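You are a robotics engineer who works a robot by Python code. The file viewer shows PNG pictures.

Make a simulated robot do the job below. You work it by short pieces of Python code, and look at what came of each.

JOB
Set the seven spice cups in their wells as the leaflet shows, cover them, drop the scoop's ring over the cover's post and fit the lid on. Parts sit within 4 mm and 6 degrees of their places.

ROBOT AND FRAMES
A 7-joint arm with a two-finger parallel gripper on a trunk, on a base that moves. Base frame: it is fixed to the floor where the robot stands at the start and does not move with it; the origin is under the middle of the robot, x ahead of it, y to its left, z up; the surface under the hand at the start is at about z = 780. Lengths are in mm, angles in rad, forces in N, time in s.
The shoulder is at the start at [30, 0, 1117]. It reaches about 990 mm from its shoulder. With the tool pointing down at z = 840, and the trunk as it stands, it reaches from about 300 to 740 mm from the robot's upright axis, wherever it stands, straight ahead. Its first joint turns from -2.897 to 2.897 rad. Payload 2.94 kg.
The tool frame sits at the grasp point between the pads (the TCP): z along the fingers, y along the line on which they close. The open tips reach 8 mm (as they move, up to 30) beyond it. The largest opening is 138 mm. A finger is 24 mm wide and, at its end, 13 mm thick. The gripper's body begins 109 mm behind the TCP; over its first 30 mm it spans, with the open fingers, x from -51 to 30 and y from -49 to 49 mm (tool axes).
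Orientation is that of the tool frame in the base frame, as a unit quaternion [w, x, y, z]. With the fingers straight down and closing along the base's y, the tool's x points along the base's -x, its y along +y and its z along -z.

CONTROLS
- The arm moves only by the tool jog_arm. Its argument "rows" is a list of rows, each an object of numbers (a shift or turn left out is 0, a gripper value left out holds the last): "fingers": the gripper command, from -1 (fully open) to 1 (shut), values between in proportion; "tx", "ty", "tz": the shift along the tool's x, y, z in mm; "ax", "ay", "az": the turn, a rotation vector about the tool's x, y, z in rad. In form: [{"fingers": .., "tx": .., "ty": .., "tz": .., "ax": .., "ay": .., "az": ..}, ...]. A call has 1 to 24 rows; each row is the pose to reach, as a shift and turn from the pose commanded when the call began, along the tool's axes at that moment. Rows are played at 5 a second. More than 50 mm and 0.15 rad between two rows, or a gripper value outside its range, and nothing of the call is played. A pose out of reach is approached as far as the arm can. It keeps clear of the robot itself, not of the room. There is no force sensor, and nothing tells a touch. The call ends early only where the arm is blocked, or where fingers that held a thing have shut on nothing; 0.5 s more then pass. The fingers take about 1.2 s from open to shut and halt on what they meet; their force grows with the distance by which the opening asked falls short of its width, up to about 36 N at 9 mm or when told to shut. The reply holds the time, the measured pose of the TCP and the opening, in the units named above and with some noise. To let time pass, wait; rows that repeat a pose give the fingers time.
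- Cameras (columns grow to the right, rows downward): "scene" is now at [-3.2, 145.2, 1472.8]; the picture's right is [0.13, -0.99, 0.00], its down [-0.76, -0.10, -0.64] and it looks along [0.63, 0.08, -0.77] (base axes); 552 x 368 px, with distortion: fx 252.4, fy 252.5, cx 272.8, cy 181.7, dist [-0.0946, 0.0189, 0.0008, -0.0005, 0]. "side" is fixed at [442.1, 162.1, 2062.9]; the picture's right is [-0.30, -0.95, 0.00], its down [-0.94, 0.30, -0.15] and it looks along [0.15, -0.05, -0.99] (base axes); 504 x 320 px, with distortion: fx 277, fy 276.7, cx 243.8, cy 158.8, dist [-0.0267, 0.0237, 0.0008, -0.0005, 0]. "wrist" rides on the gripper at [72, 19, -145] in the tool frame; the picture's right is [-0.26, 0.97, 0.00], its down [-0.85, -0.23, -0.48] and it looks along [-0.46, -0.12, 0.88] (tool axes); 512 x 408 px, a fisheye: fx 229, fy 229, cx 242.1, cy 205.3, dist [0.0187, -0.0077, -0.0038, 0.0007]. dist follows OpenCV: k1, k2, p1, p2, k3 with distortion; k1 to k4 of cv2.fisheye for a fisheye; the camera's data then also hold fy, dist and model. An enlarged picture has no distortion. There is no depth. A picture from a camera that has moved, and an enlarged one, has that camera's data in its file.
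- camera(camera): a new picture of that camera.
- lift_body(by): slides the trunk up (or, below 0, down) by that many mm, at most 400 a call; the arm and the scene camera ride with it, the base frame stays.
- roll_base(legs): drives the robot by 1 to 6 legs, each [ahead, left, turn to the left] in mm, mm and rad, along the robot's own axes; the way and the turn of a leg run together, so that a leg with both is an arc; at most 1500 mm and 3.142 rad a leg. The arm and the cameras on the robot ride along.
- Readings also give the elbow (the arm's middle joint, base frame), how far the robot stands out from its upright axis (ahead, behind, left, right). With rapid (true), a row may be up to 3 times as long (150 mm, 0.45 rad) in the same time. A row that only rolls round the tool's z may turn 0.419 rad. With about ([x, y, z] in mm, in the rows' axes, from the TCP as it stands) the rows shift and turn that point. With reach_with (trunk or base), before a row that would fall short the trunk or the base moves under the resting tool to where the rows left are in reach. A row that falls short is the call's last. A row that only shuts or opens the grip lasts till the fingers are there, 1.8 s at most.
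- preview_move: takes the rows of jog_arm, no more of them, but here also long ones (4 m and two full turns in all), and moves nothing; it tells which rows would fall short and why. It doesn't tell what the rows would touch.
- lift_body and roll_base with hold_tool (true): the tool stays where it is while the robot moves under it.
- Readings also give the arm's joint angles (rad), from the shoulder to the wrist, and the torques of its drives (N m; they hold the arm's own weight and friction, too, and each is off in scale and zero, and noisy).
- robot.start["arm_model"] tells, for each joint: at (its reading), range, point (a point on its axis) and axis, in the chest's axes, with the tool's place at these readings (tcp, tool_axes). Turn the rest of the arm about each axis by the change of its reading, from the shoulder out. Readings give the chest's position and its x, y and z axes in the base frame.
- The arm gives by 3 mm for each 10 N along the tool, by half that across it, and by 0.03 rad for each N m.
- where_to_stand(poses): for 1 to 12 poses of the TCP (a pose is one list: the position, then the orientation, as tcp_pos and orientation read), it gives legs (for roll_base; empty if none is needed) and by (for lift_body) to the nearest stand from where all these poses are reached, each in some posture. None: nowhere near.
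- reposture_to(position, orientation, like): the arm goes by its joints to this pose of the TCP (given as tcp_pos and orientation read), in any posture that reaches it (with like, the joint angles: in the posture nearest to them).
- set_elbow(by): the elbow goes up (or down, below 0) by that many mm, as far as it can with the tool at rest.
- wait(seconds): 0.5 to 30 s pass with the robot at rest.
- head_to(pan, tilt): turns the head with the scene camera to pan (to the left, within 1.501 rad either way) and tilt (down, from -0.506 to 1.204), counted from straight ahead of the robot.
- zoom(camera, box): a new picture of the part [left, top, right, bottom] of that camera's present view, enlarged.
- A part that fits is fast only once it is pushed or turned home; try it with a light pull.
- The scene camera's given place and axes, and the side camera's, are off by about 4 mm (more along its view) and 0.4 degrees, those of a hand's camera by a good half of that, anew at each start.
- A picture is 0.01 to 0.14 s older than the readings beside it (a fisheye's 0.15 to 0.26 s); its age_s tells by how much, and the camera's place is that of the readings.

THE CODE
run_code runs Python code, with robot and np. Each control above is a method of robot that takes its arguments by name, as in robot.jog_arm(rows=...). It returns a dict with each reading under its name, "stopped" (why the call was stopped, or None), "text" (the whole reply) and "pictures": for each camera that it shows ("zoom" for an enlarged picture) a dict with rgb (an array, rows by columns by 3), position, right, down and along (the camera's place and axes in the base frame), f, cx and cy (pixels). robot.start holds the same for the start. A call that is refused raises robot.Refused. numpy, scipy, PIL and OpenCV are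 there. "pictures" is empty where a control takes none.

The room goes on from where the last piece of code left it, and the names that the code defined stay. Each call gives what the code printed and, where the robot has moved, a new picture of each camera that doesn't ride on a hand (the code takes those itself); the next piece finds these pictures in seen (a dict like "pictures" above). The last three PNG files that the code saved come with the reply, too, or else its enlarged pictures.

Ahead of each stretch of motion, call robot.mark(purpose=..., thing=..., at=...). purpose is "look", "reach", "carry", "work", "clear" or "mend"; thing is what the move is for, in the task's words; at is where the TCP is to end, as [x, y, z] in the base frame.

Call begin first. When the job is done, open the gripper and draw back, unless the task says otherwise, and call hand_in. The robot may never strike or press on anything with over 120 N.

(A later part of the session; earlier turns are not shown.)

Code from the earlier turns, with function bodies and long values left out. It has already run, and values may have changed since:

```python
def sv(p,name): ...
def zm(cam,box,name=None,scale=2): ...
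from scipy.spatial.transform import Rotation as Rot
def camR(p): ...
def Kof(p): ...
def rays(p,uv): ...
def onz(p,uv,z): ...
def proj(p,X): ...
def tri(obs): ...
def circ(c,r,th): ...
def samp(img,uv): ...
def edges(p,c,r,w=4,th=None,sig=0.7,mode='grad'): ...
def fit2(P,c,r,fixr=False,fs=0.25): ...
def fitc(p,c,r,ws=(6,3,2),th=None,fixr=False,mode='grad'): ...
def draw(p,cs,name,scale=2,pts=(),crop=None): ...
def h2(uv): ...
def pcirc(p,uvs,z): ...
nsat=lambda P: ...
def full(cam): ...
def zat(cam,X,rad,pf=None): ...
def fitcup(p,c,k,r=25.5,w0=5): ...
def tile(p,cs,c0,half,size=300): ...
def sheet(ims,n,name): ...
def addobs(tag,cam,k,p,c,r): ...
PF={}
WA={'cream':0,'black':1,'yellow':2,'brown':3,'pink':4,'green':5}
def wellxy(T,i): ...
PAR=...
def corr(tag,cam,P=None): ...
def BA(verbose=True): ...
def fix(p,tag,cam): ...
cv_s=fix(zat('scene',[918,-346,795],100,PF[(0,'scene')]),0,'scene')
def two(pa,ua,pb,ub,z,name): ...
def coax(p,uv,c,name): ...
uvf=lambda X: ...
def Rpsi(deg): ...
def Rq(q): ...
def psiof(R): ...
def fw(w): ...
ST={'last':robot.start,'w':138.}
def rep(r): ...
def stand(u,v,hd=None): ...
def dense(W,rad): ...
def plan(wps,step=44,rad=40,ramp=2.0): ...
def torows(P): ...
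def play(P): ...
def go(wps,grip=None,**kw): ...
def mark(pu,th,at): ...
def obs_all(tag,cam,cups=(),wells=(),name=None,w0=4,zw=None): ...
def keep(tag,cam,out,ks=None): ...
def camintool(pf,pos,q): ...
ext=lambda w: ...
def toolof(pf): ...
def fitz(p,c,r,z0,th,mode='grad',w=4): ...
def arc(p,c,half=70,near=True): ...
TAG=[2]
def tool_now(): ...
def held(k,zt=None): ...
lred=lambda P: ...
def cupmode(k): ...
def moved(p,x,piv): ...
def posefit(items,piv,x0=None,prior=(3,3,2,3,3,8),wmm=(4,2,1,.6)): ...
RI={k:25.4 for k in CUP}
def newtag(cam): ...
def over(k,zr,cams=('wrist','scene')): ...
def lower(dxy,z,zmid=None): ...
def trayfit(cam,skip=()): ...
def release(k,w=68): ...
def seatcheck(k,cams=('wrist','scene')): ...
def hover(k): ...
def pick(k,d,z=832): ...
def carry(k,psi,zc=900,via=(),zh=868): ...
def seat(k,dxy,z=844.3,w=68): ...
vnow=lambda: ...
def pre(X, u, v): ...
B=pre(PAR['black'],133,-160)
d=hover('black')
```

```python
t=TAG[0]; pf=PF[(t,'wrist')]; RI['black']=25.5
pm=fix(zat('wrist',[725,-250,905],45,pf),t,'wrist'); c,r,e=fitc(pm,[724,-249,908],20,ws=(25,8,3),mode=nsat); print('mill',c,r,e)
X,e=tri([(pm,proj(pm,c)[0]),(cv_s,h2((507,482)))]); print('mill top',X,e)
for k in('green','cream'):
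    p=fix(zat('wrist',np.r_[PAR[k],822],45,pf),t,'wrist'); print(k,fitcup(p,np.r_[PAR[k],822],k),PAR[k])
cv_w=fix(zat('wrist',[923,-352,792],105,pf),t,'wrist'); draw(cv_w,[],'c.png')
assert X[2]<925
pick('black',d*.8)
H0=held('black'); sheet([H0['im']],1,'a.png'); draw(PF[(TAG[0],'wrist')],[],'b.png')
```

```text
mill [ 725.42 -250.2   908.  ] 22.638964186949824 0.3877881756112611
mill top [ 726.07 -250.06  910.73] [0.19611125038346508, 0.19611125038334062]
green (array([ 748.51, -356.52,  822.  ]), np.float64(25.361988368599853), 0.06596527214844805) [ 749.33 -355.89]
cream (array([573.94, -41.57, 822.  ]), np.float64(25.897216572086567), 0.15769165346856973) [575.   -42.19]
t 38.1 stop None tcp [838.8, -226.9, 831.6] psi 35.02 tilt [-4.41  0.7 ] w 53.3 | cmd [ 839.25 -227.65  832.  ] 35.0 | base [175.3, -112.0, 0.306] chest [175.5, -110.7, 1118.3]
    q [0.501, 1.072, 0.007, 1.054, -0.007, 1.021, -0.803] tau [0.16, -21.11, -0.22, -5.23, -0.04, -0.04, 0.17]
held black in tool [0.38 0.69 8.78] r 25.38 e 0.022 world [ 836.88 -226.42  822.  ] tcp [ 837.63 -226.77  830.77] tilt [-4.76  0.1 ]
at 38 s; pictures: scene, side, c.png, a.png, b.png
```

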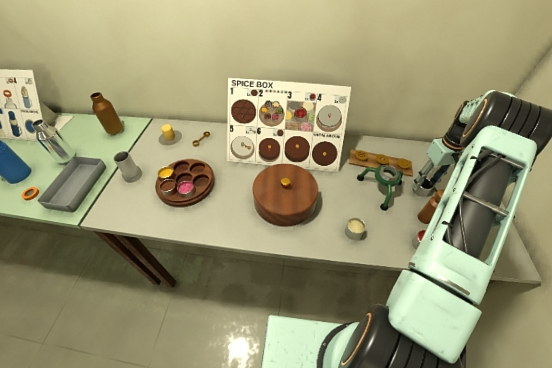

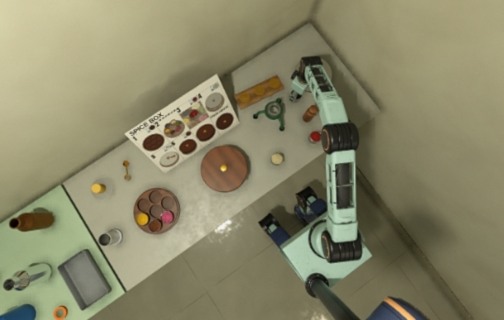

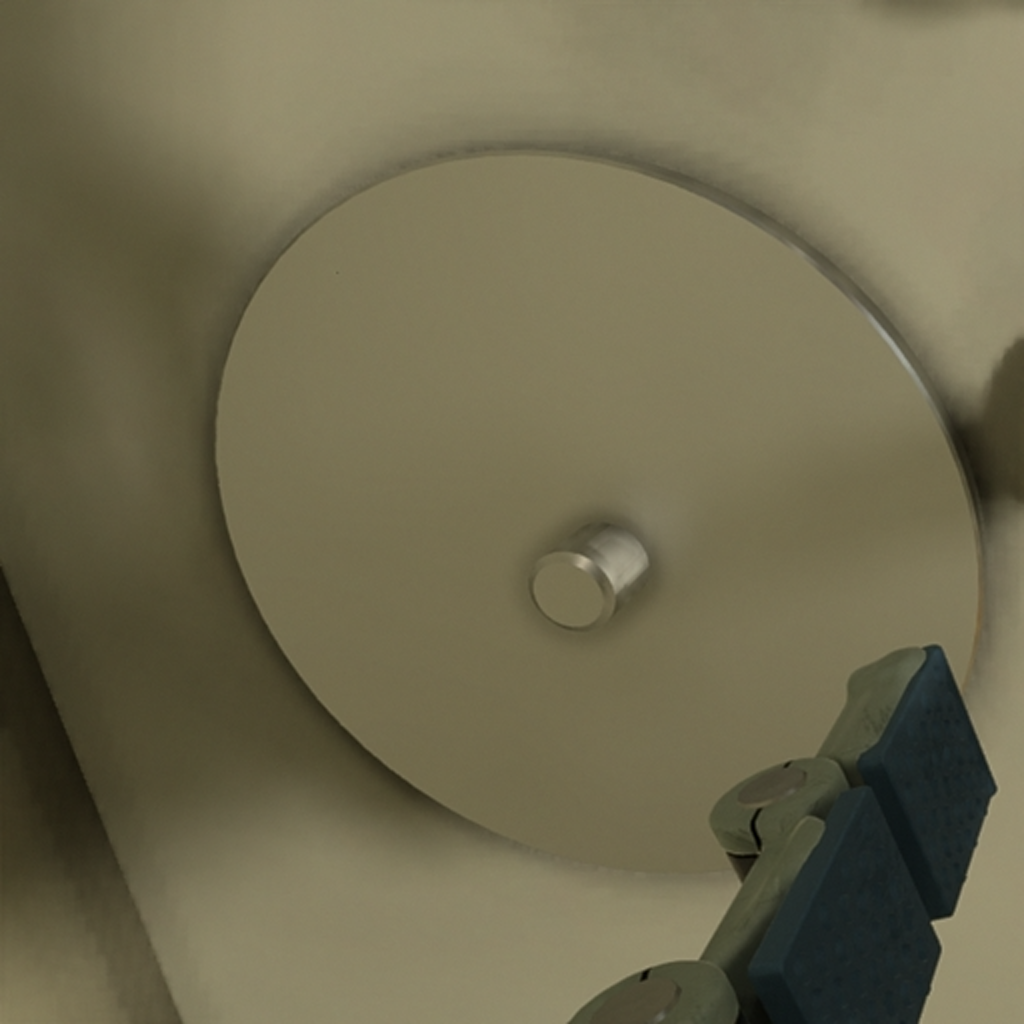

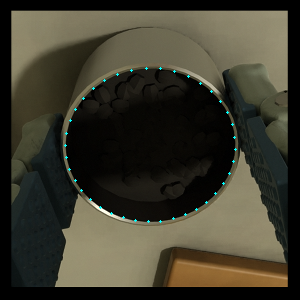

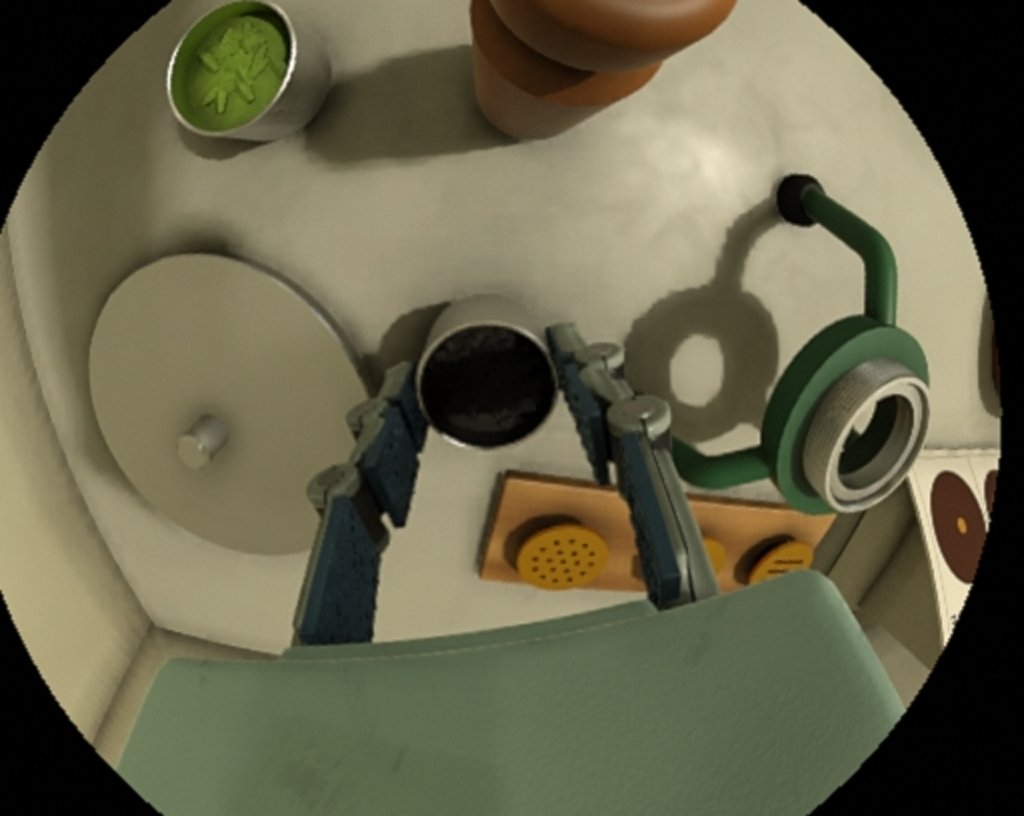

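```python
def farcarry(k,psi,v=80,zc=960):
    W=wellxy(PAR['T'],WA.get(k,6)); mark('carry',k+' spice cup',[*W,844])
    go([[*ST['p'][:2],zc],[*pre(W,133,v),zc,psi]],rad=40,step=47)
    stand(133,v)
    o=over(k,ST['p'][2]-10); return o
o=farcarry('black',15)
```

```text
t 42.2 stop None tcp [626.3, 367.4, 962.8] psi 15.06 tilt [-8.2   0.93] w 53.3 | cmd [628.85 367.3  960.  ] 15.0 | base [175.3, -112.1, 0.306] chest [175.4, -110.7, 1118.3]
    q [-0.525, 0.853, 0.014, 1.086, -0.003, 1.206, 0.572] tau [0.41, -19.96, 0.05, -5.53, 0.09, -0.07, 0.11]
t 44.9 stop None tcp [559.0, 592.9, 962.0] psi 14.82 tilt [-8.45  2.93] w 53.3 | cmd [559.  592.9 962. ] 14.8 | base [102.1, 116.8, 0.298] chest [105.5, 117.7, 1117.5]
    q [-0.524, 0.853, 0.014, 1.087, -0.003, 1.204, 0.572] tau [0.23, -20.01, 0.53, -5.55, 0.12, -0.1, 0.11]
    stand [132.19  81.2 ]
wrist tray fit [ 0.11 -0.19 -2.02 -8.26  1.53 -2.36] 0.9 757
  rim-well at z 952.0 [-0.69  1.95] r 25.32 e 0.039 | by radius [-0.18  1.96] z 950.9
scene tray fit [-0.31 -0.31  0.83  0.56  0.87  0.49] 0.8 667
  rim-well at z 952.0 [1.45 0.27] r 26.00 e 0.204 | by radius [-8.2  -6.27] z 962.1
  triangulated [0.88 1.26] z 951.1 [1.26 1.26]
at 45 s; pictures: scene, side, a.png
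```

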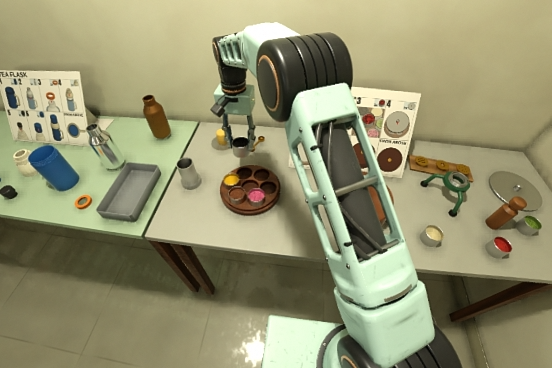

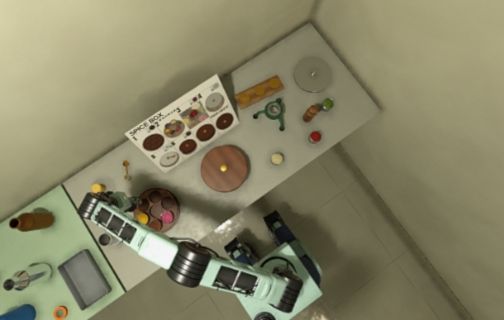

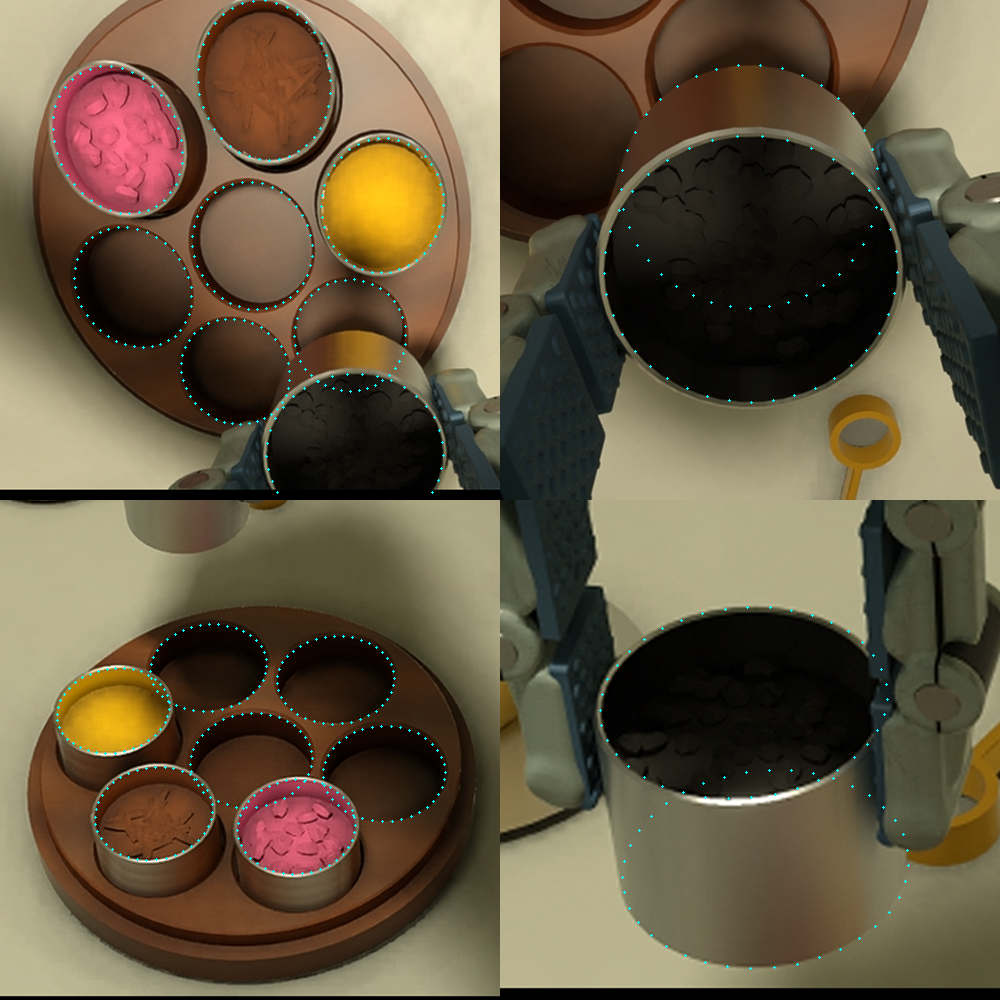

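```python
def torows(P):
    R=ST.get('R'); R=Rpsi(ST['psi']) if R is None else R; rows=[]
    tl=Rot.from_matrix(R@Rpsi(ST['psi']).T).as_rotvec(); tg=ST.get('lean',np.zeros(3))
    for i,q in enumerate(P):
        s=min(1,(i+1)/max(1,len(P)*ST.get('lf',.6))); Rg=Rot.from_rotvec(tl*(1-s)+tg*s).as_matrix()@Rpsi(q[3])
        t=R.T@(q[:3]-ST['p']); a=Rot.from_matrix(R.T@Rg).as_rotvec()
        rows.append(dict(tx=float(t[0]),ty=float(t[1]),tz=float(t[2]),ax=float(a[0]),ay=float(a[1]),az=float(a[2]),fingers=fw(q[4])))
    return rows,Rg
def play(P):
    P=np.array(P,float)
    for ch in np.array_split(P,int(np.ceil(len(P)/24))):
        rows,Rg=torows(ch); pv=robot.preview_move(rows=rows)
        if 'every row is in reach' not in pv['text']: raise RuntimeError(pv['text'])
        r=robot.jog_arm(rows=rows); ST['p']=ch[-1,:3].copy(); ST['psi']=ch[-1,3]; ST['w']=ch[-1,4]; ST['R']=Rg; rep(r)
        if r['stopped']: raise RuntimeError(r['text'])
    return r
def anchor():
    r=ST['last']; p_,R_,_=tool_now(); R=Rot.from_matrix([Rq(r['orientation']),R_]).mean().as_matrix()
    ST['R']=R; ST['psi']=psiof(R); ST['p']=(np.array(r['tcp_pos'])*2+p_)/3; print('anchor',ST['p'],ST['psi'],R[:2,2]*1000)
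anchor()
go([[*(ST['p'][:2]+[.2,-1.7]),868,15]],step=30)
o=over('black',858)
```

```text
anchor [558.8  593.18 962.46] 14.903366208198372 [-8.44  3.19]
t 46.7 stop None tcp [558.1, 590.8, 867.1] psi 14.93 tilt [3.7 2.5] w 53.3 | cmd [559.   591.48 868.  ] 15.0 | base [102.0, 117.1, 0.298] chest [105.3, 118.2, 1117.5]
    q [-0.529, 0.963, 0.007, 1.162, -0.01, 1.014, 0.576] tau [0.04, -19.94, -0.47, -5.31, -0.08, 0.12, 0.2]
wrist tray fit [-0.84 -0.55 -1.67  2.49  6.18 -0.84] 0.86 723
  rim-well at z 858 [-0.24 -1.47] r 25.24 e 0.025 | by radius [ 0.53 -1.45] z 856.4
scene tray fit [-0.14 -0.27  0.5   0.19  1.15  0.52] 0.71 581
  rim-well at z 858 [ 0.63 -1.42] r 26.15 e 0.173 | by radius [-11.72  -9.75] z 873.3
  triangulated [-0.16 -1.62] z 858.5 [0.34 0.34]
at 47 s; pictures: scene, side, a.png
```

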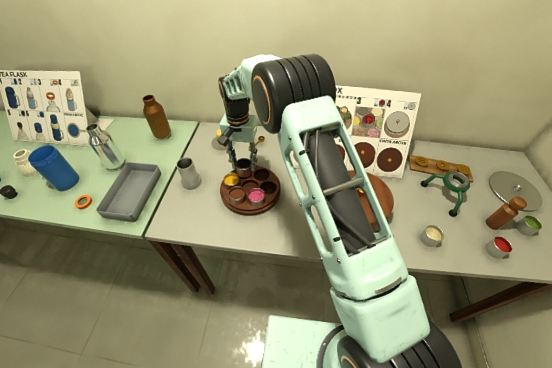

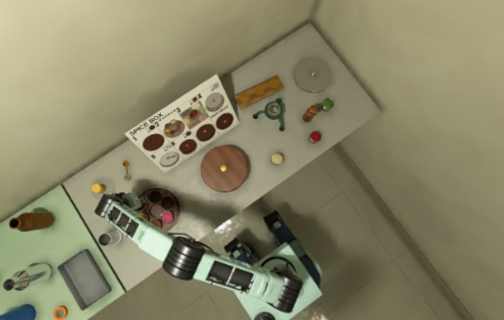

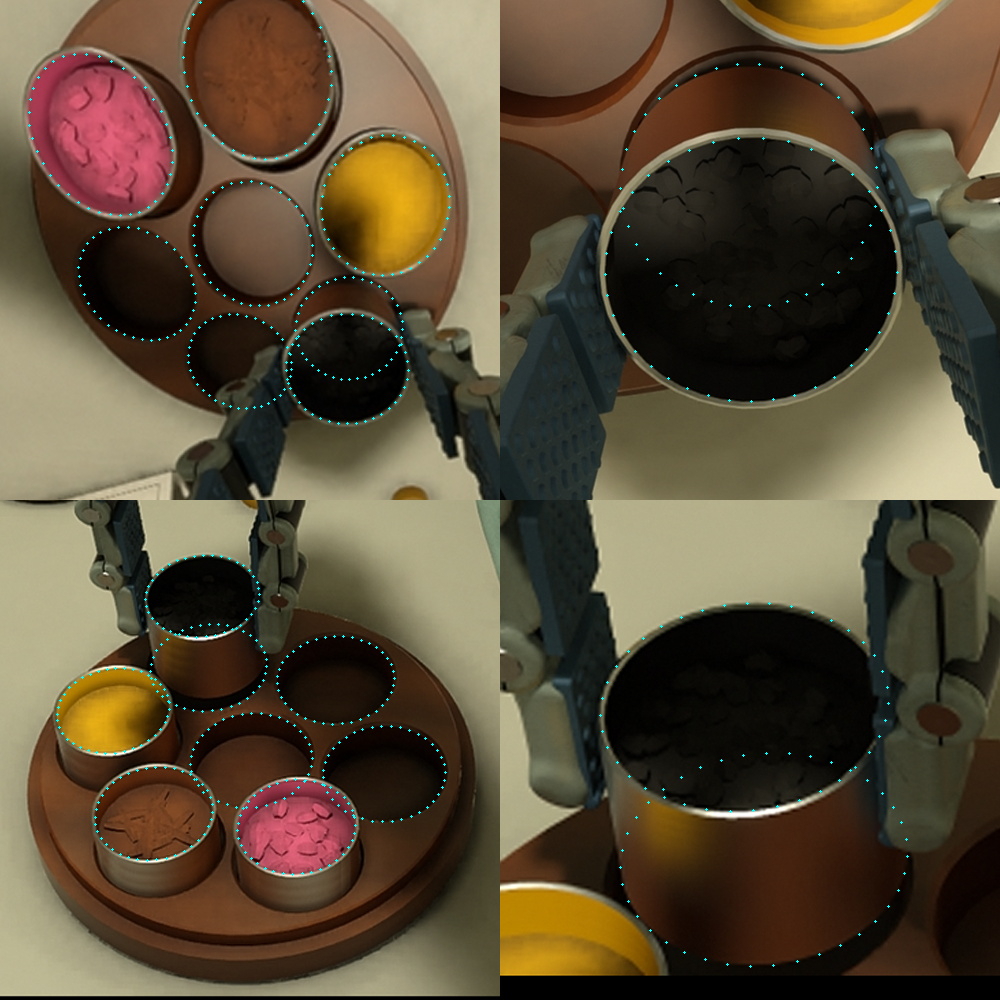

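```python
RI['black']=25.42
seat('black',[-.4,1.3],844.9)
mark('reach','cream spice cup',[*PAR['cream'],832])
B=PAR['cream']
go([[*ST['p'][:2],915,15,68],[*(ST['p'][:2]*.6+B*.4),932,25,70],[*B,932,40,72],[*B,866]],rad=40,step=47)
d=hover('cream'); print(d)
```

```text
t 48.1 stop None tcp [558.5, 592.0, 843.2] psi 14.93 tilt [3.96 0.52] w 53.3 | cmd [558.6  592.78 844.9 ] 15.0 | base [102.0, 117.1, 0.298] chest [104.8, 117.6, 1117.3]
    q [-0.532, 1.0, 0.007, 1.161, -0.012, 0.981, 0.579] tau [0.19, -20.81, -0.15, -5.19, 0.0, -0.03, 0.11]
wrist tray fit [ 0.37 -0.22  2.51 -3.21  1.64 -0.45] 0.84 702
  rim-well at z 834.3 [ 1.56 -0.3 ] r 26.05 e 0.046 | by radius [-0.29 -0.31] z 838.1
Traceback (most recent call last):
  File "code31", line 3, in <module>
    seat('black',[-.4,1.3],844.9)
    ~~~~^^^^^^^^^^^^^^^^^^^^^^^^^
  File "code25", line 4, in seat
    o=over(k,834.3,('wrist',)); assert abs(o['wrist'][1][2]-834.3)<2.5
                                       ^^^^^^^^^^^^^^^^^^^^^^^^^^^^^^^
AssertionError
at 48 s; pictures: scene, side, a.png
```

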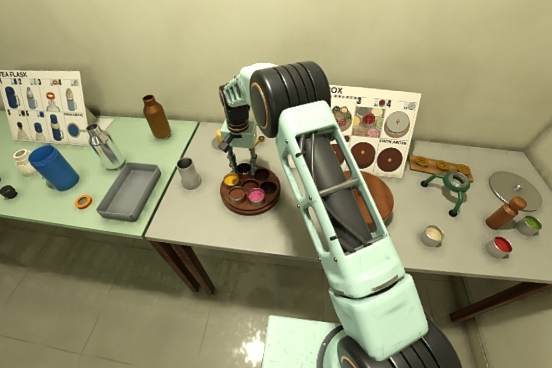

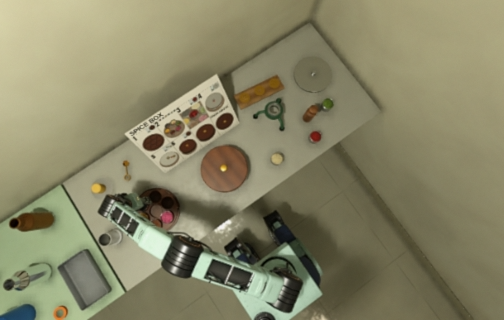

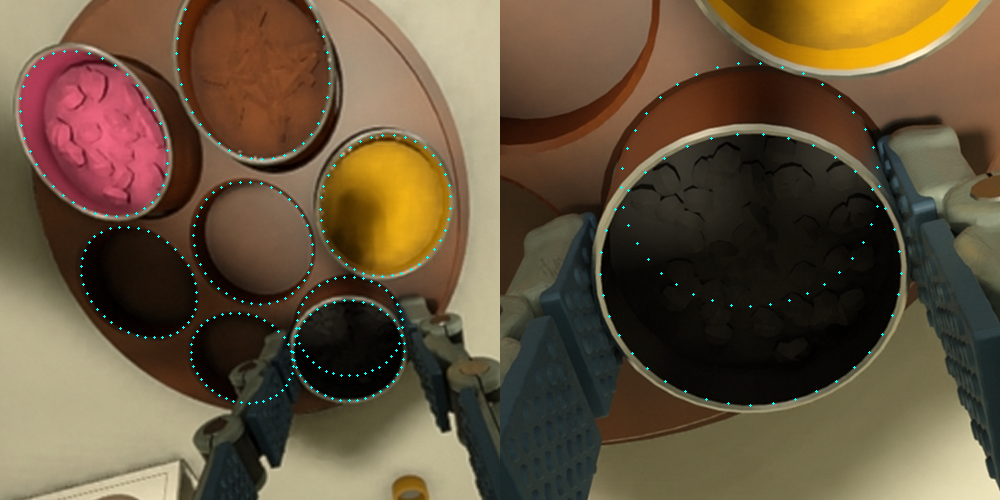

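```python
def lower(dxy,z):
    g=ST['p'][:2]+dxy; z0=ST['p'][2]; zs=[z0-1.5]+list(np.linspace(z0-5,z+3,4))+[z+.5,z]
    return play([[*g,zz,ST['psi'],ST['w']] for zz in zs])
o=over('black',834,('wrist','scene')); print(PF[(TAG[0]-1,'wrist')]['age_s'])
assert np.linalg.norm(o['scene'][0][:2]-wellxy(PAR['T'],1))<1.8
release('black spice cup'); o=seatcheck('black',('wrist',))
mark('reach','cream spice cup',[*PAR['cream'],832])
B=PAR['cream']
go([[*ST['p'][:2],915,15,68],[*(ST['p'][:2]*.6+B*.4),932,25,70],[*B,932,40,72],[*B,866]],rad=40,step=47)
d=hover('cream'); print(d)
```

```text
wrist tray fit [ 0.37 -0.23  2.49 -3.41  1.86 -0.52] 0.84 696
  rim-well at z 834 [ 1.7  -0.31] r 26.09 e 0.048 | by radius [-0.28 -0.31] z 838.1
scene tray fit [-0.12 -0.25  0.44  0.27  0.65  0.61] 0.71 589
  rim-well at z 834 [-0.08 -0.18] r 25.53 e 0.091 | by radius [-2.32 -1.69] z 836.9
  triangulated [ 1.28 -0.02] z 833.3 [0.73 0.73]
0.212
t 48.9 stop None tcp [558.5, 592.0, 843.5] psi 14.93 tilt [3.96 0.52] w 68.2 | cmd [558.6  592.78 844.9 ] 15.0 | base [102.0, 117.1, 0.298] chest [104.7, 117.5, 1117.3]
    q [-0.532, 1.0, 0.007, 1.161, -0.012, 0.979, 0.579] tau [0.12, -20.06, 0.03, -5.36, 0.03, 0.07, 0.14]
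wrist tray fit [ 0.36 -0.29 -1.28 -3.38  1.85 -0.49] 0.81 686
  rim-well at z 834 [-0.19 -0.5 ] r 25.35 e 0.027 | by radius [ 0.02 -0.5 ] z 833.6
t 52.9 stop None tcp [574.0, -42.5, 864.8] psi 39.99 tilt [0.51 4.44] w 71.1 | cmd [575.   -42.19 866.  ] 40.0 | base [102.0, 117.1, 0.298] chest [104.8, 117.4, 1117.4]
    q [0.651, 0.606, -0.016, 1.88, 0.019, 0.656, -1.08] tau [-0.13, -15.58, -0.33, -3.86, 0.02, 0.08, 0.22]
cream world [574.62 -42.   822.  ] r 25.36 e 0.078 in tool [-0.56  0.3  44.06] by radius [-0.66  0.27 44.33]
[0.28 0.61]
at 53 s; pictures: scene, side, a.png, b.png
```

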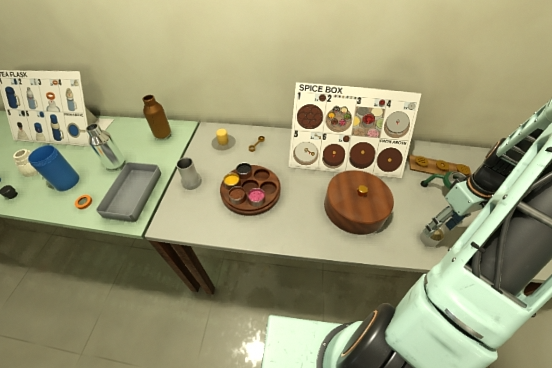

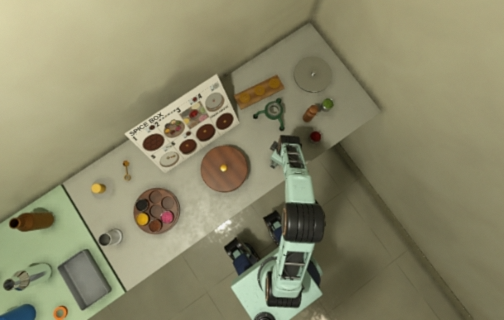

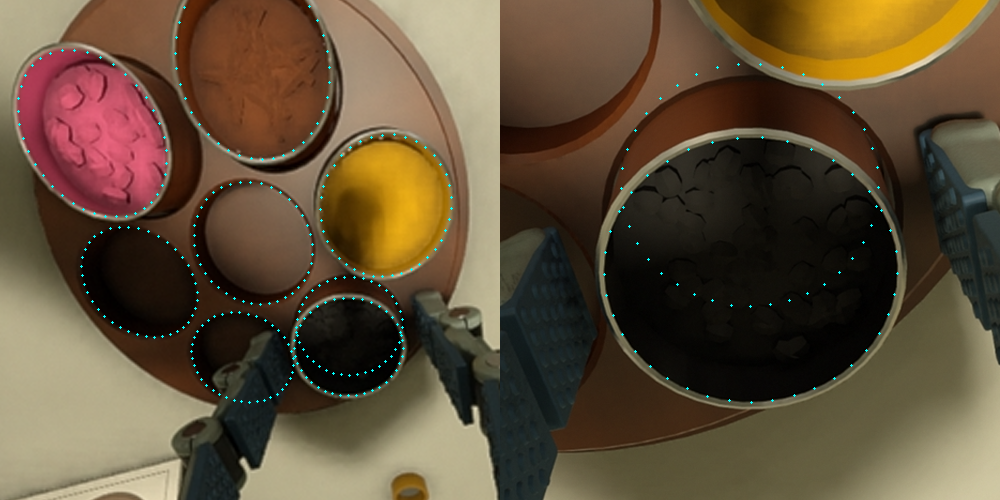

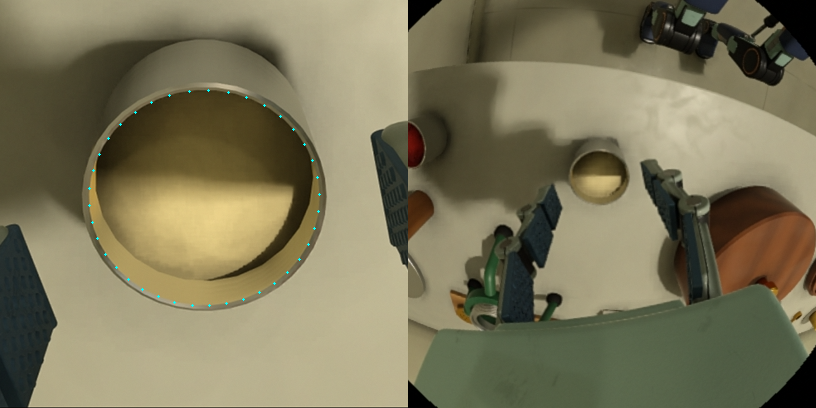

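```python
pick('cream',d,832.7)
W=wellxy(PAR['T'],0); mark('carry','cream spice cup',[*W,844]); A=ST['p'][:2].copy()
go([[*A,950,45],[*(A*.4+W*.6),955,65],[*W,920,77],[*W,868.7]],rad=40,step=44)
o=over('cream',858)
```

```text
t 54.7 stop None tcp [574.5, -41.7, 832.3] psi 39.88 tilt [2.4  5.12] w 53.6 | cmd [575.54 -41.88 832.7 ] 40.0 | base [102.0, 117.1, 0.298] chest [104.7, 117.5, 1117.3]
    q [0.654, 0.672, -0.012, 1.883, 0.021, 0.585, -1.08] tau [0.11, -15.59, -0.14, -3.43, -0.01, 0.01, 0.17]
t 59.0 stop None tcp [577.0, 534.4, 868.5] psi 77.18 tilt [0.32 2.81] w 53.6 | cmd [577.21 533.91 868.7 ] 77.0 | base [102.0, 117.1, 0.298] chest [104.7, 117.5, 1117.4]
    q [-0.3, 0.894, 0.241, 1.323, -0.229, 0.949, -0.463] tau [0.37, -19.48, 1.44, -4.93, 0.01, 0.0, 0.13]
wrist tray fit [ 2.76  0.72  0.32 -0.01  3.21 -1.96] 0.8 660
  rim-well at z 858 [0.48 1.4 ] r 25.49 e 0.034 | by radius [0.35 1.16] z 858.6
scene tray fit [ 0.16 -0.02  0.08  0.17  1.57  0.15] 0.74 614
  rim-well at z 858 [ 1.67 -0.3 ] r 24.96 e 0.361 | by radius [10.7   4.54] z 847.2
  triangulated [-0.14 -0.59] z 860.5 [0.81 0.81]
at 59 s; pictures: scene, side, a.png
```

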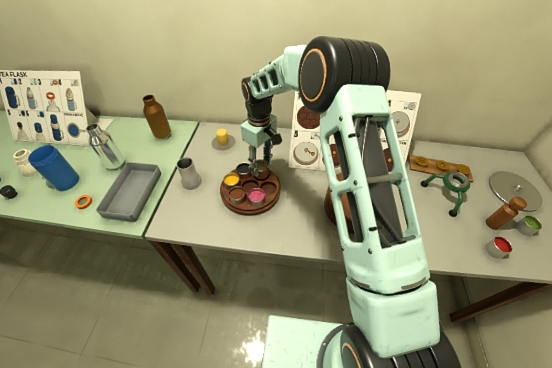

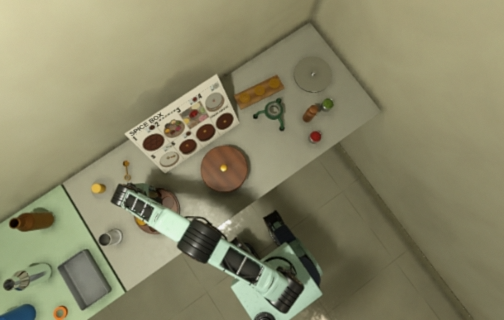

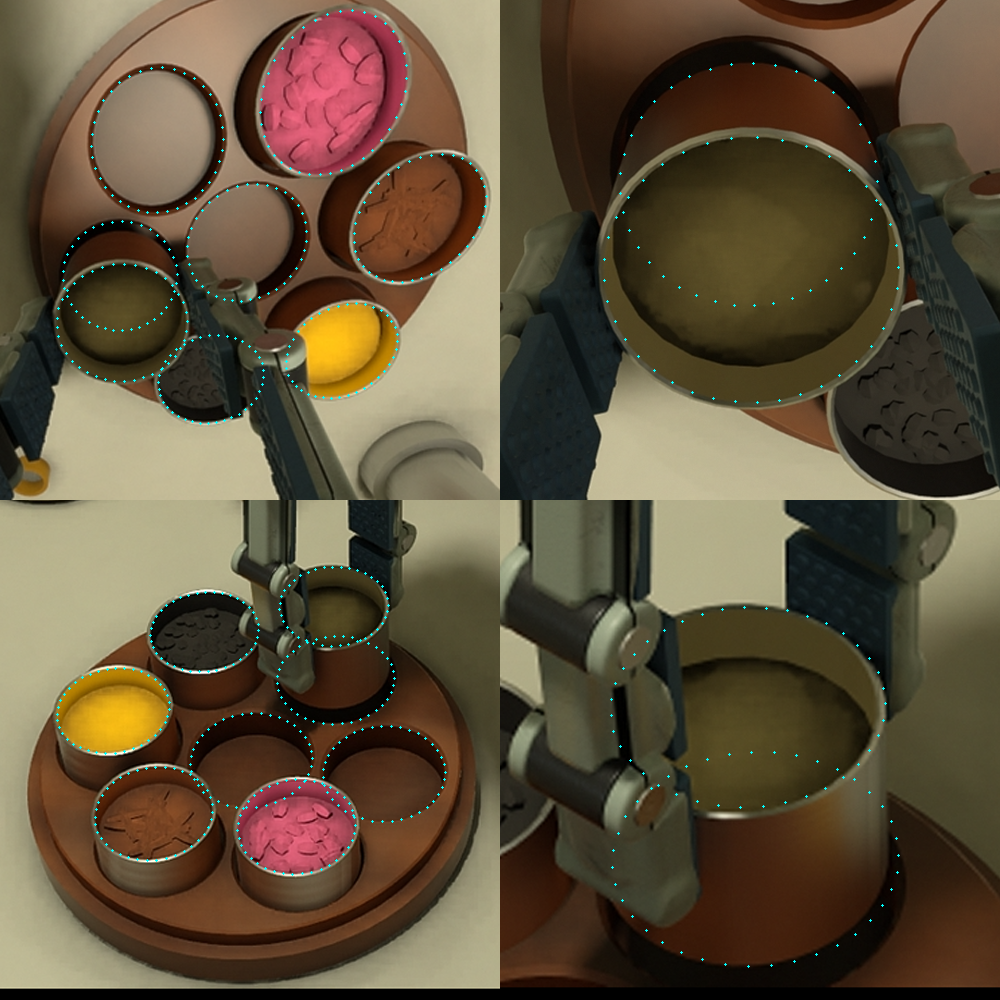

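```python
seat('cream',[-.3,-1.0],844.8)
PAR['green']=np.array([748.7,-356.3])
mark('reach','green spice cup',[*PAR['green'],832])
B=pre(PAR['green'],134,-80)
go([[*ST['p'][:2],925,77,68],[*B,972,-15,72]],rad=35,step=47)
stand(134,-80); anchor()
d=hover('green'); print(d)
```

```text
t 60.5 stop None tcp [577.1, 532.4, 845.5] psi 77.18 tilt [0.32 2.81] w 53.6 | cmd [576.91 532.91 844.8 ] 77.0 | base [102.0, 117.1, 0.298] chest [104.6, 117.5, 1117.4]
    q [-0.302, 0.93, 0.232, 1.328, -0.236, 0.908, -0.459] tau [0.52, -19.07, 1.58, -4.52, 0.02, -0.01, 0.12]
wrist tray fit [ 2.08  0.2   0.06 -0.9   2.54 -1.69] 0.78 631
  rim-well at z 834.3 [-0.22  0.56] r 25.51 e 0.036 | by radius [-0.36  0.27] z 835.0
t 61.0 stop None tcp [577.2, 532.3, 845.5] psi 77.18 tilt [0.32 2.81] w 67.7 | cmd [576.91 532.91 844.8 ] 77.0 | base [102.0, 117.1, 0.298] chest [104.7, 117.5, 1117.3]
    q [-0.302, 0.93, 0.234, 1.328, -0.236, 0.906, -0.459] tau [-0.03, -18.89, 1.48, -4.91, 0.02, 0.02, 0.18]
wrist tray fit [ 2.45  0.11 -0.91 -0.11  2.12 -1.47] 0.81 640
  rim-well at z 834 [-0.1   0.07] r 25.40 e 0.033 | by radius [-0.1   0.07] z 834.0
t 65.6 stop None tcp [696.8, -203.0, 971.8] psi -15.06 tilt [-0.26 -1.98] w 71.0 | cmd [ 697.82 -204.77  972.  ] -15.0 | base [102.0, 117.1, 0.298] chest [104.7, 117.6, 1117.4]
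    q [0.744, 0.93, -0.187, 0.925, 0.155, 1.299, -0.34] tau [0.05, -20.16, -1.75, -5.58, -0.1, -0.04, 0.17]
t 67.7 stop None tcp [748.3, -355.0, 972.4] psi -14.59 tilt [-0.51 -3.97] w 71.0 | cmd [ 748.3 -355.   972.4] -14.6 | base [154.2, -34.6, 0.3] chest [152.7, -36.9, 1118.9]
    q [0.744, 0.929, -0.187, 0.927, 0.154, 1.297, -0.342] tau [-0.03, -20.46, -1.69, -5.46, -0.06, -0.07, 0.19]
    stand [136.96 -78.85]
anchor [ 747.77 -355.74  972.45] -14.597279018672564 [-0.86 -3.66]
green world [ 748.95 -355.56  822.  ] r 25.39 e 0.038 in tool [ -1.78   2.7  150.54] by radius [ -1.81   2.69 150.63]
[2.42 2.16]
at 68 s; pictures: scene, side, a.png, b.png
```

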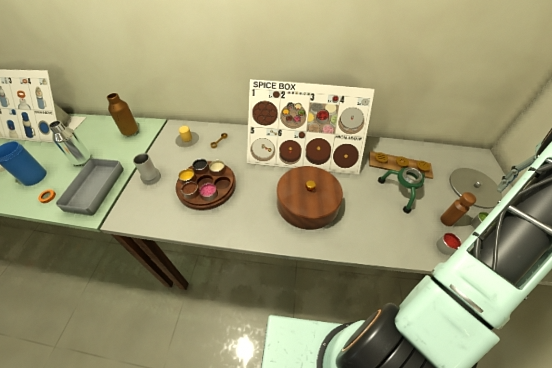

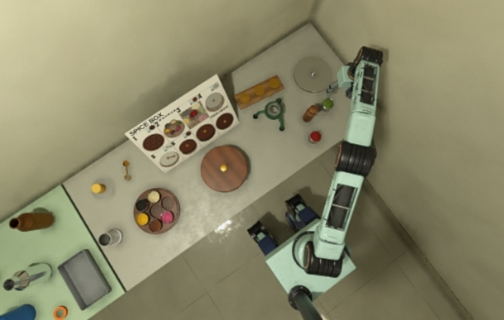

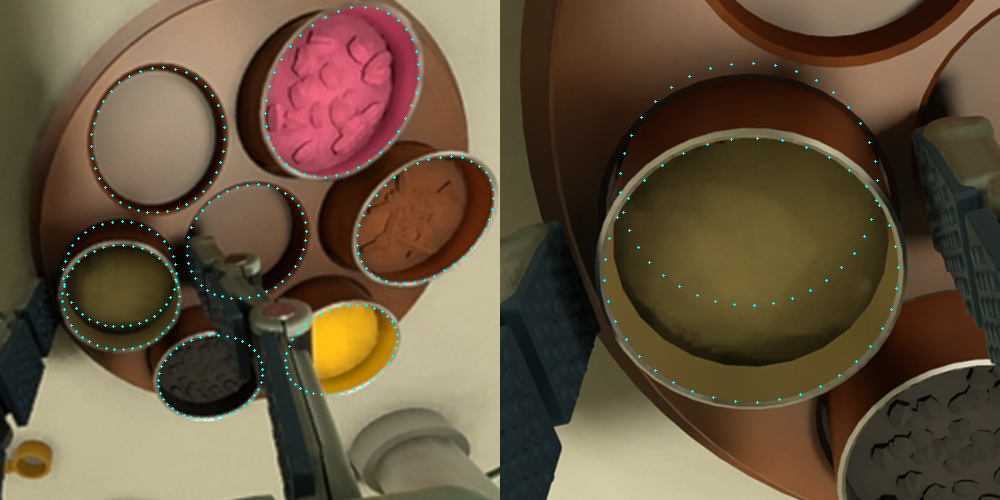

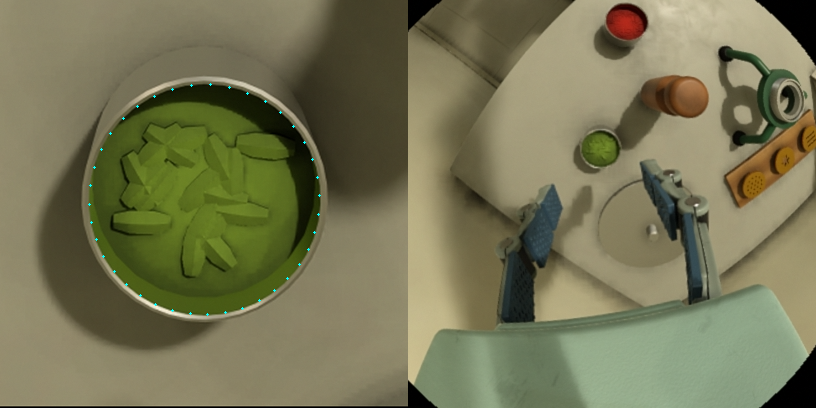

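```python
pick('green',np.array([1.6,.9]),832.3)
H0=held('green'); sheet([H0['im']],1,'b.png')
W=wellxy(PAR['T'],5); mark('carry','green spice cup',[*W,844]); A=ST['p'][:2].copy()
go([[*A,995,-15],[*(A*.3+W*.7),962,10],[*W,925,17],[*W,869]],rad=30,step=46)
o=over('green',858)
```

```text
t 70.7 stop None tcp [749.2, -356.2, 831.0] psi -14.59 tilt [-0.51 -3.97] w 53.8 | cmd [ 749.27 -355.23  832.3 ] -14.6 | base [154.3, -34.8, 0.3] chest [152.8, -37.2, 1118.9]
    q [0.747, 1.101, -0.166, 1.007, 0.169, 1.044, -0.351] tau [0.17, -20.97, -1.16, -5.19, 0.01, 0.07, 0.13]
held green in tool [-1.06  0.47  9.76] r 25.51 e 0.051 world [ 749.31 -355.42  822.  ] tcp [ 748.15 -355.59  831.76] tilt [ 0.34 -1.23]
t 73.8 stop None tcp [654.0, 19.6, 975.7] psi 0.80 tilt [1.96 6.01] w 53.8 | cmd [654.69  17.22 974.19] 0.8 | base [154.3, -34.8, 0.3] chest [152.7, -37.4, 1118.9]
    q [0.154, 0.41, -0.065, 1.815, 0.038, 0.913, 0.052] tau [0.03, -14.0, -0.11, -5.17, 0.04, 0.09, 0.19]
t 76.8 stop None tcp [535.2, 488.7, 869.8] psi 16.91 tilt [1.1  6.23] w 53.8 | cmd [535.02 488.39 869.  ] 17.0 | base [154.3, -34.9, 0.3] chest [152.9, -37.2, 1119.0]
    q [-0.616, 0.941, 0.093, 1.203, -0.087, 0.995, 0.723] tau [-0.25, -20.41, 0.42, -5.4, 0.0, -0.11, 0.2]
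wrist tray fit [ 0.24  0.04  1.81 -1.92  4.96 -0.98] 0.74 613
  rim-well at z 858 [4.03 1.56] r 26.17 e 0.033 | by radius [1.75 1.41] z 862.6
scene tray fit [ 0.26 -0.08 -0.14  2.88  1.27 -0.04] 0.63 509
  rim-well at z 858 [2.7  1.91] r 25.48 e 0.109 | by radius [1.34 0.67] z 860.0
  triangulated [3.28 1.71] z 858.2 [0.6 0.6]
at 77 s; pictures: scene, side, b.png, a.png
```

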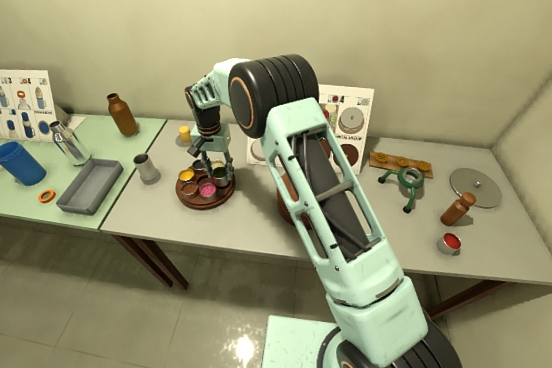

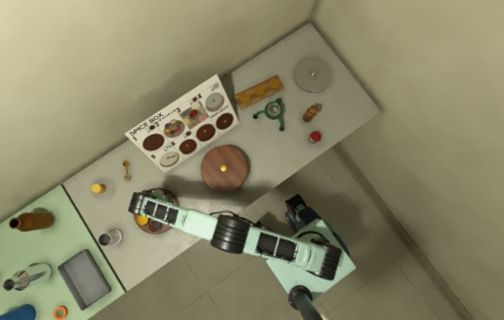

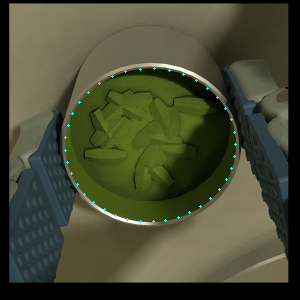

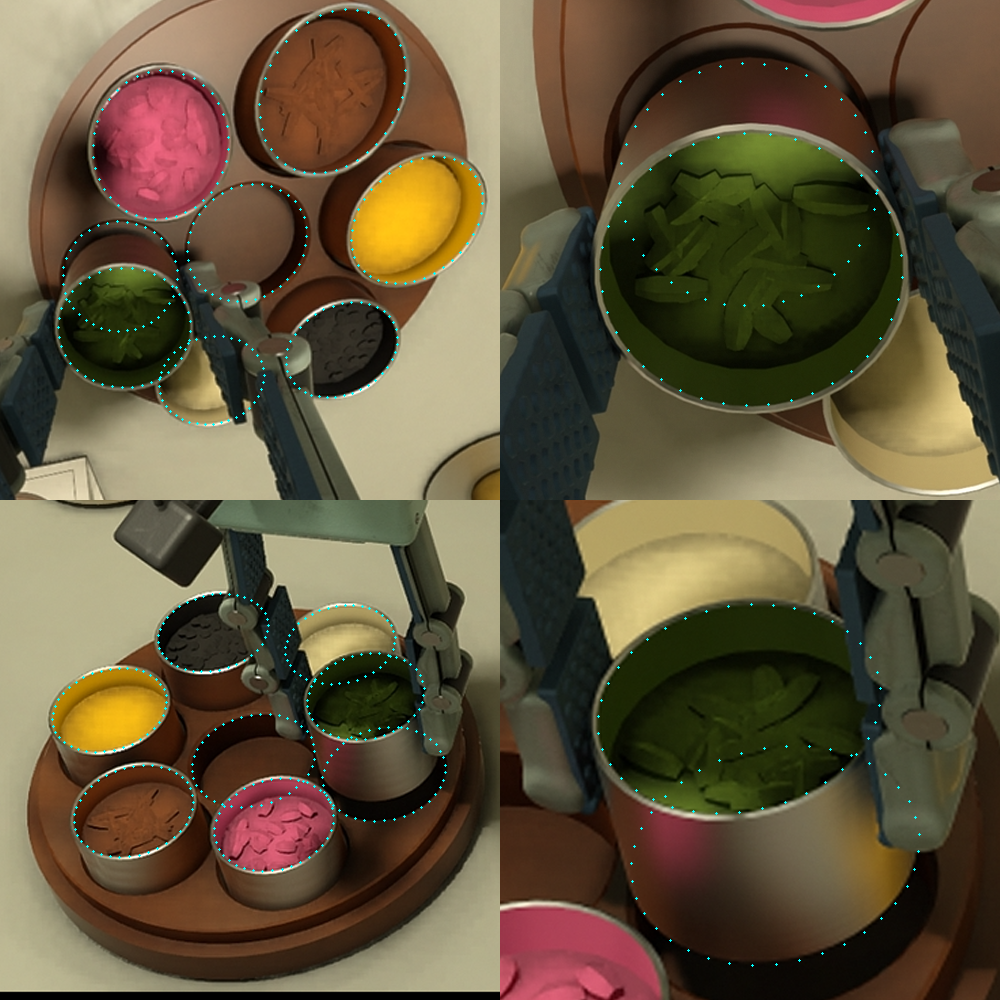

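```python
seat('green',[-1.7,-1.3],843.2)
mark('reach','red spice cup',[*PAR['red'],843])
B=PAR['red']; A=ST['p'][:2].copy()
go([[*A,915,17,68],[*(A*.7+B*.3),932,8,70],[*B,925,-13,72],[*B,868]],rad=40,step=48)
d=hover('red'); print(d)
```

```text
t 78.4 stop None tcp [534.6, 487.0, 844.2] psi 16.91 tilt [1.1  6.23] w 53.8 | cmd [533.32 487.09 843.2 ] 17.0 | base [154.3, -34.8, 0.3] chest [152.9, -37.2, 1118.9]
    q [-0.62, 0.976, 0.089, 1.216, -0.089, 0.948, 0.726] tau [-0.02, -20.24, 0.5, -5.38, -0.02, -0.02, 0.12]
wrist tray fit [ 0.71 -0.03  1.53 -0.88  2.55  0.1 ] 0.75 612
  rim-well at z 834.3 [ 0.36 -0.85] r 25.55 e 0.040 | by radius [-0.09 -0.88] z 835.2
t 79.2 stop None tcp [534.6, 487.1, 844.2] psi 16.91 tilt [1.1  6.23] w 68.5 | cmd [533.32 487.09 843.2 ] 17.0 | base [154.3, -34.8, 0.3] chest [152.9, -37.2, 1118.9]
    q [-0.62, 0.976, 0.089, 1.216, -0.089, 0.948, 0.726] tau [0.13, -19.62, 0.7, -4.89, 0.01, 0.0, 0.13]
wrist tray fit [ 0.85  0.1   0.28 -0.29  2.25 -0.01] 0.7 579
  rim-well at z 834 [-0.24 -0.79] r 25.31 e 0.034 | by radius [ 0.03 -0.77] z 833.5
t 83.7 stop None tcp [618.3, -245.4, 868.5] psi -12.97 tilt [4.42 3.52] w 71.1 | cmd [ 618.61 -245.34  868.  ] -13.0 | base [154.3, -34.8, 0.3] chest [152.8, -37.2, 1119.0]
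    q [0.63, 0.632, -0.176, 1.833, 0.171, 0.689, -0.377] tau [-0.17, -15.37, -1.51, -3.76, -0.07, -0.1, 0.22]
red world [ 621.06 -244.38  822.  ] r 25.41 e 0.040 in tool [-1.82  0.92 45.8 ] by radius [-1.79  0.92 45.71]
[1.96 0.49]
at 84 s; pictures: scene, side, a.png, b.png
```

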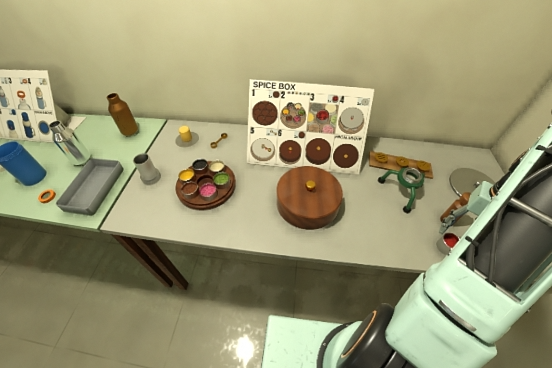

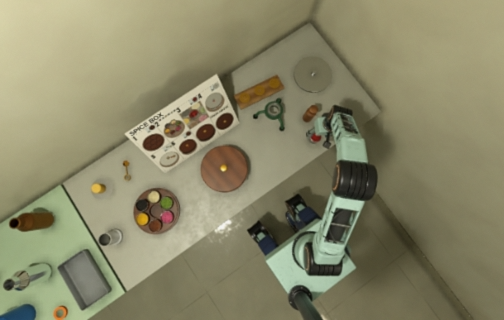

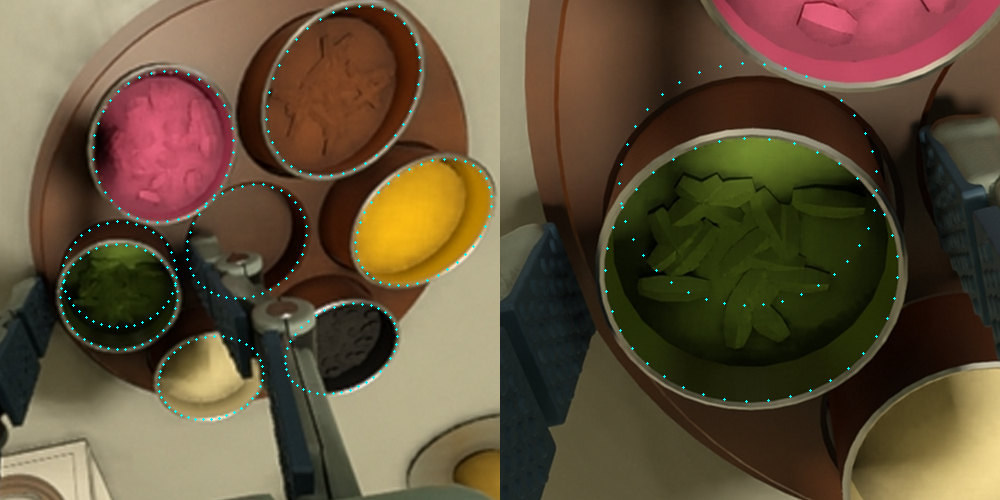

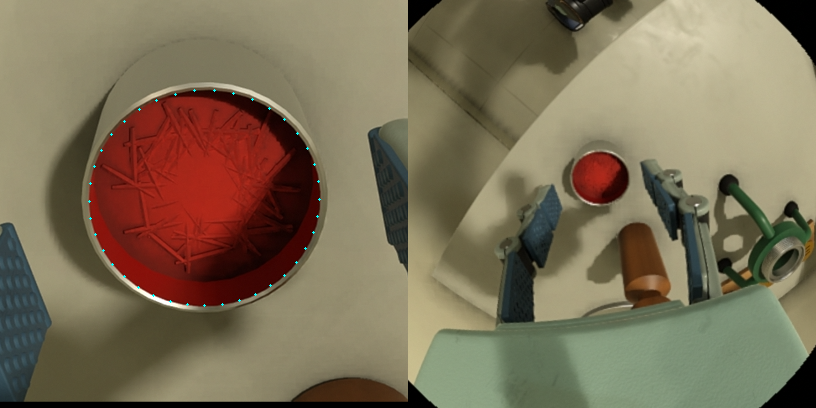

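```python
pick('red',d*.7,842.5)
H0=held('red'); t=H0['t']; pf=PF[(t,'wrist')]
p=fix(zat('wrist',H0['c']-[0,0,5],48,pf),t,'wrist'); draw(p,[(H0['c'],H0['r'])],'a.png',pts=[H0['p']+H0['R']@[x,y+.4,28.1] for x in(-12,12) for y in(-27,27)])
```

```text
t 85.8 stop None tcp [619.1, -244.9, 842.0] psi -12.86 tilt [4.42 3.53] w 52.4 | cmd [ 619.9  -245.39  842.5 ] -13.0 | base [154.3, -34.8, 0.3] chest [152.9, -37.2, 1118.9]
    q [0.637, 0.686, -0.164, 1.826, 0.182, 0.641, -0.386] tau [0.4, -15.52, -1.13, -3.95, 0.02, 0.06, 0.15]
held red in tool [ 0.71  0.56 19.81] r 25.42 e 0.054 world [ 620.24 -245.56  822.  ] tcp [ 620.72 -246.31  841.81] tilt [4.43 2.8 ]
at 86 s; pictures: scene, side, a.png
```

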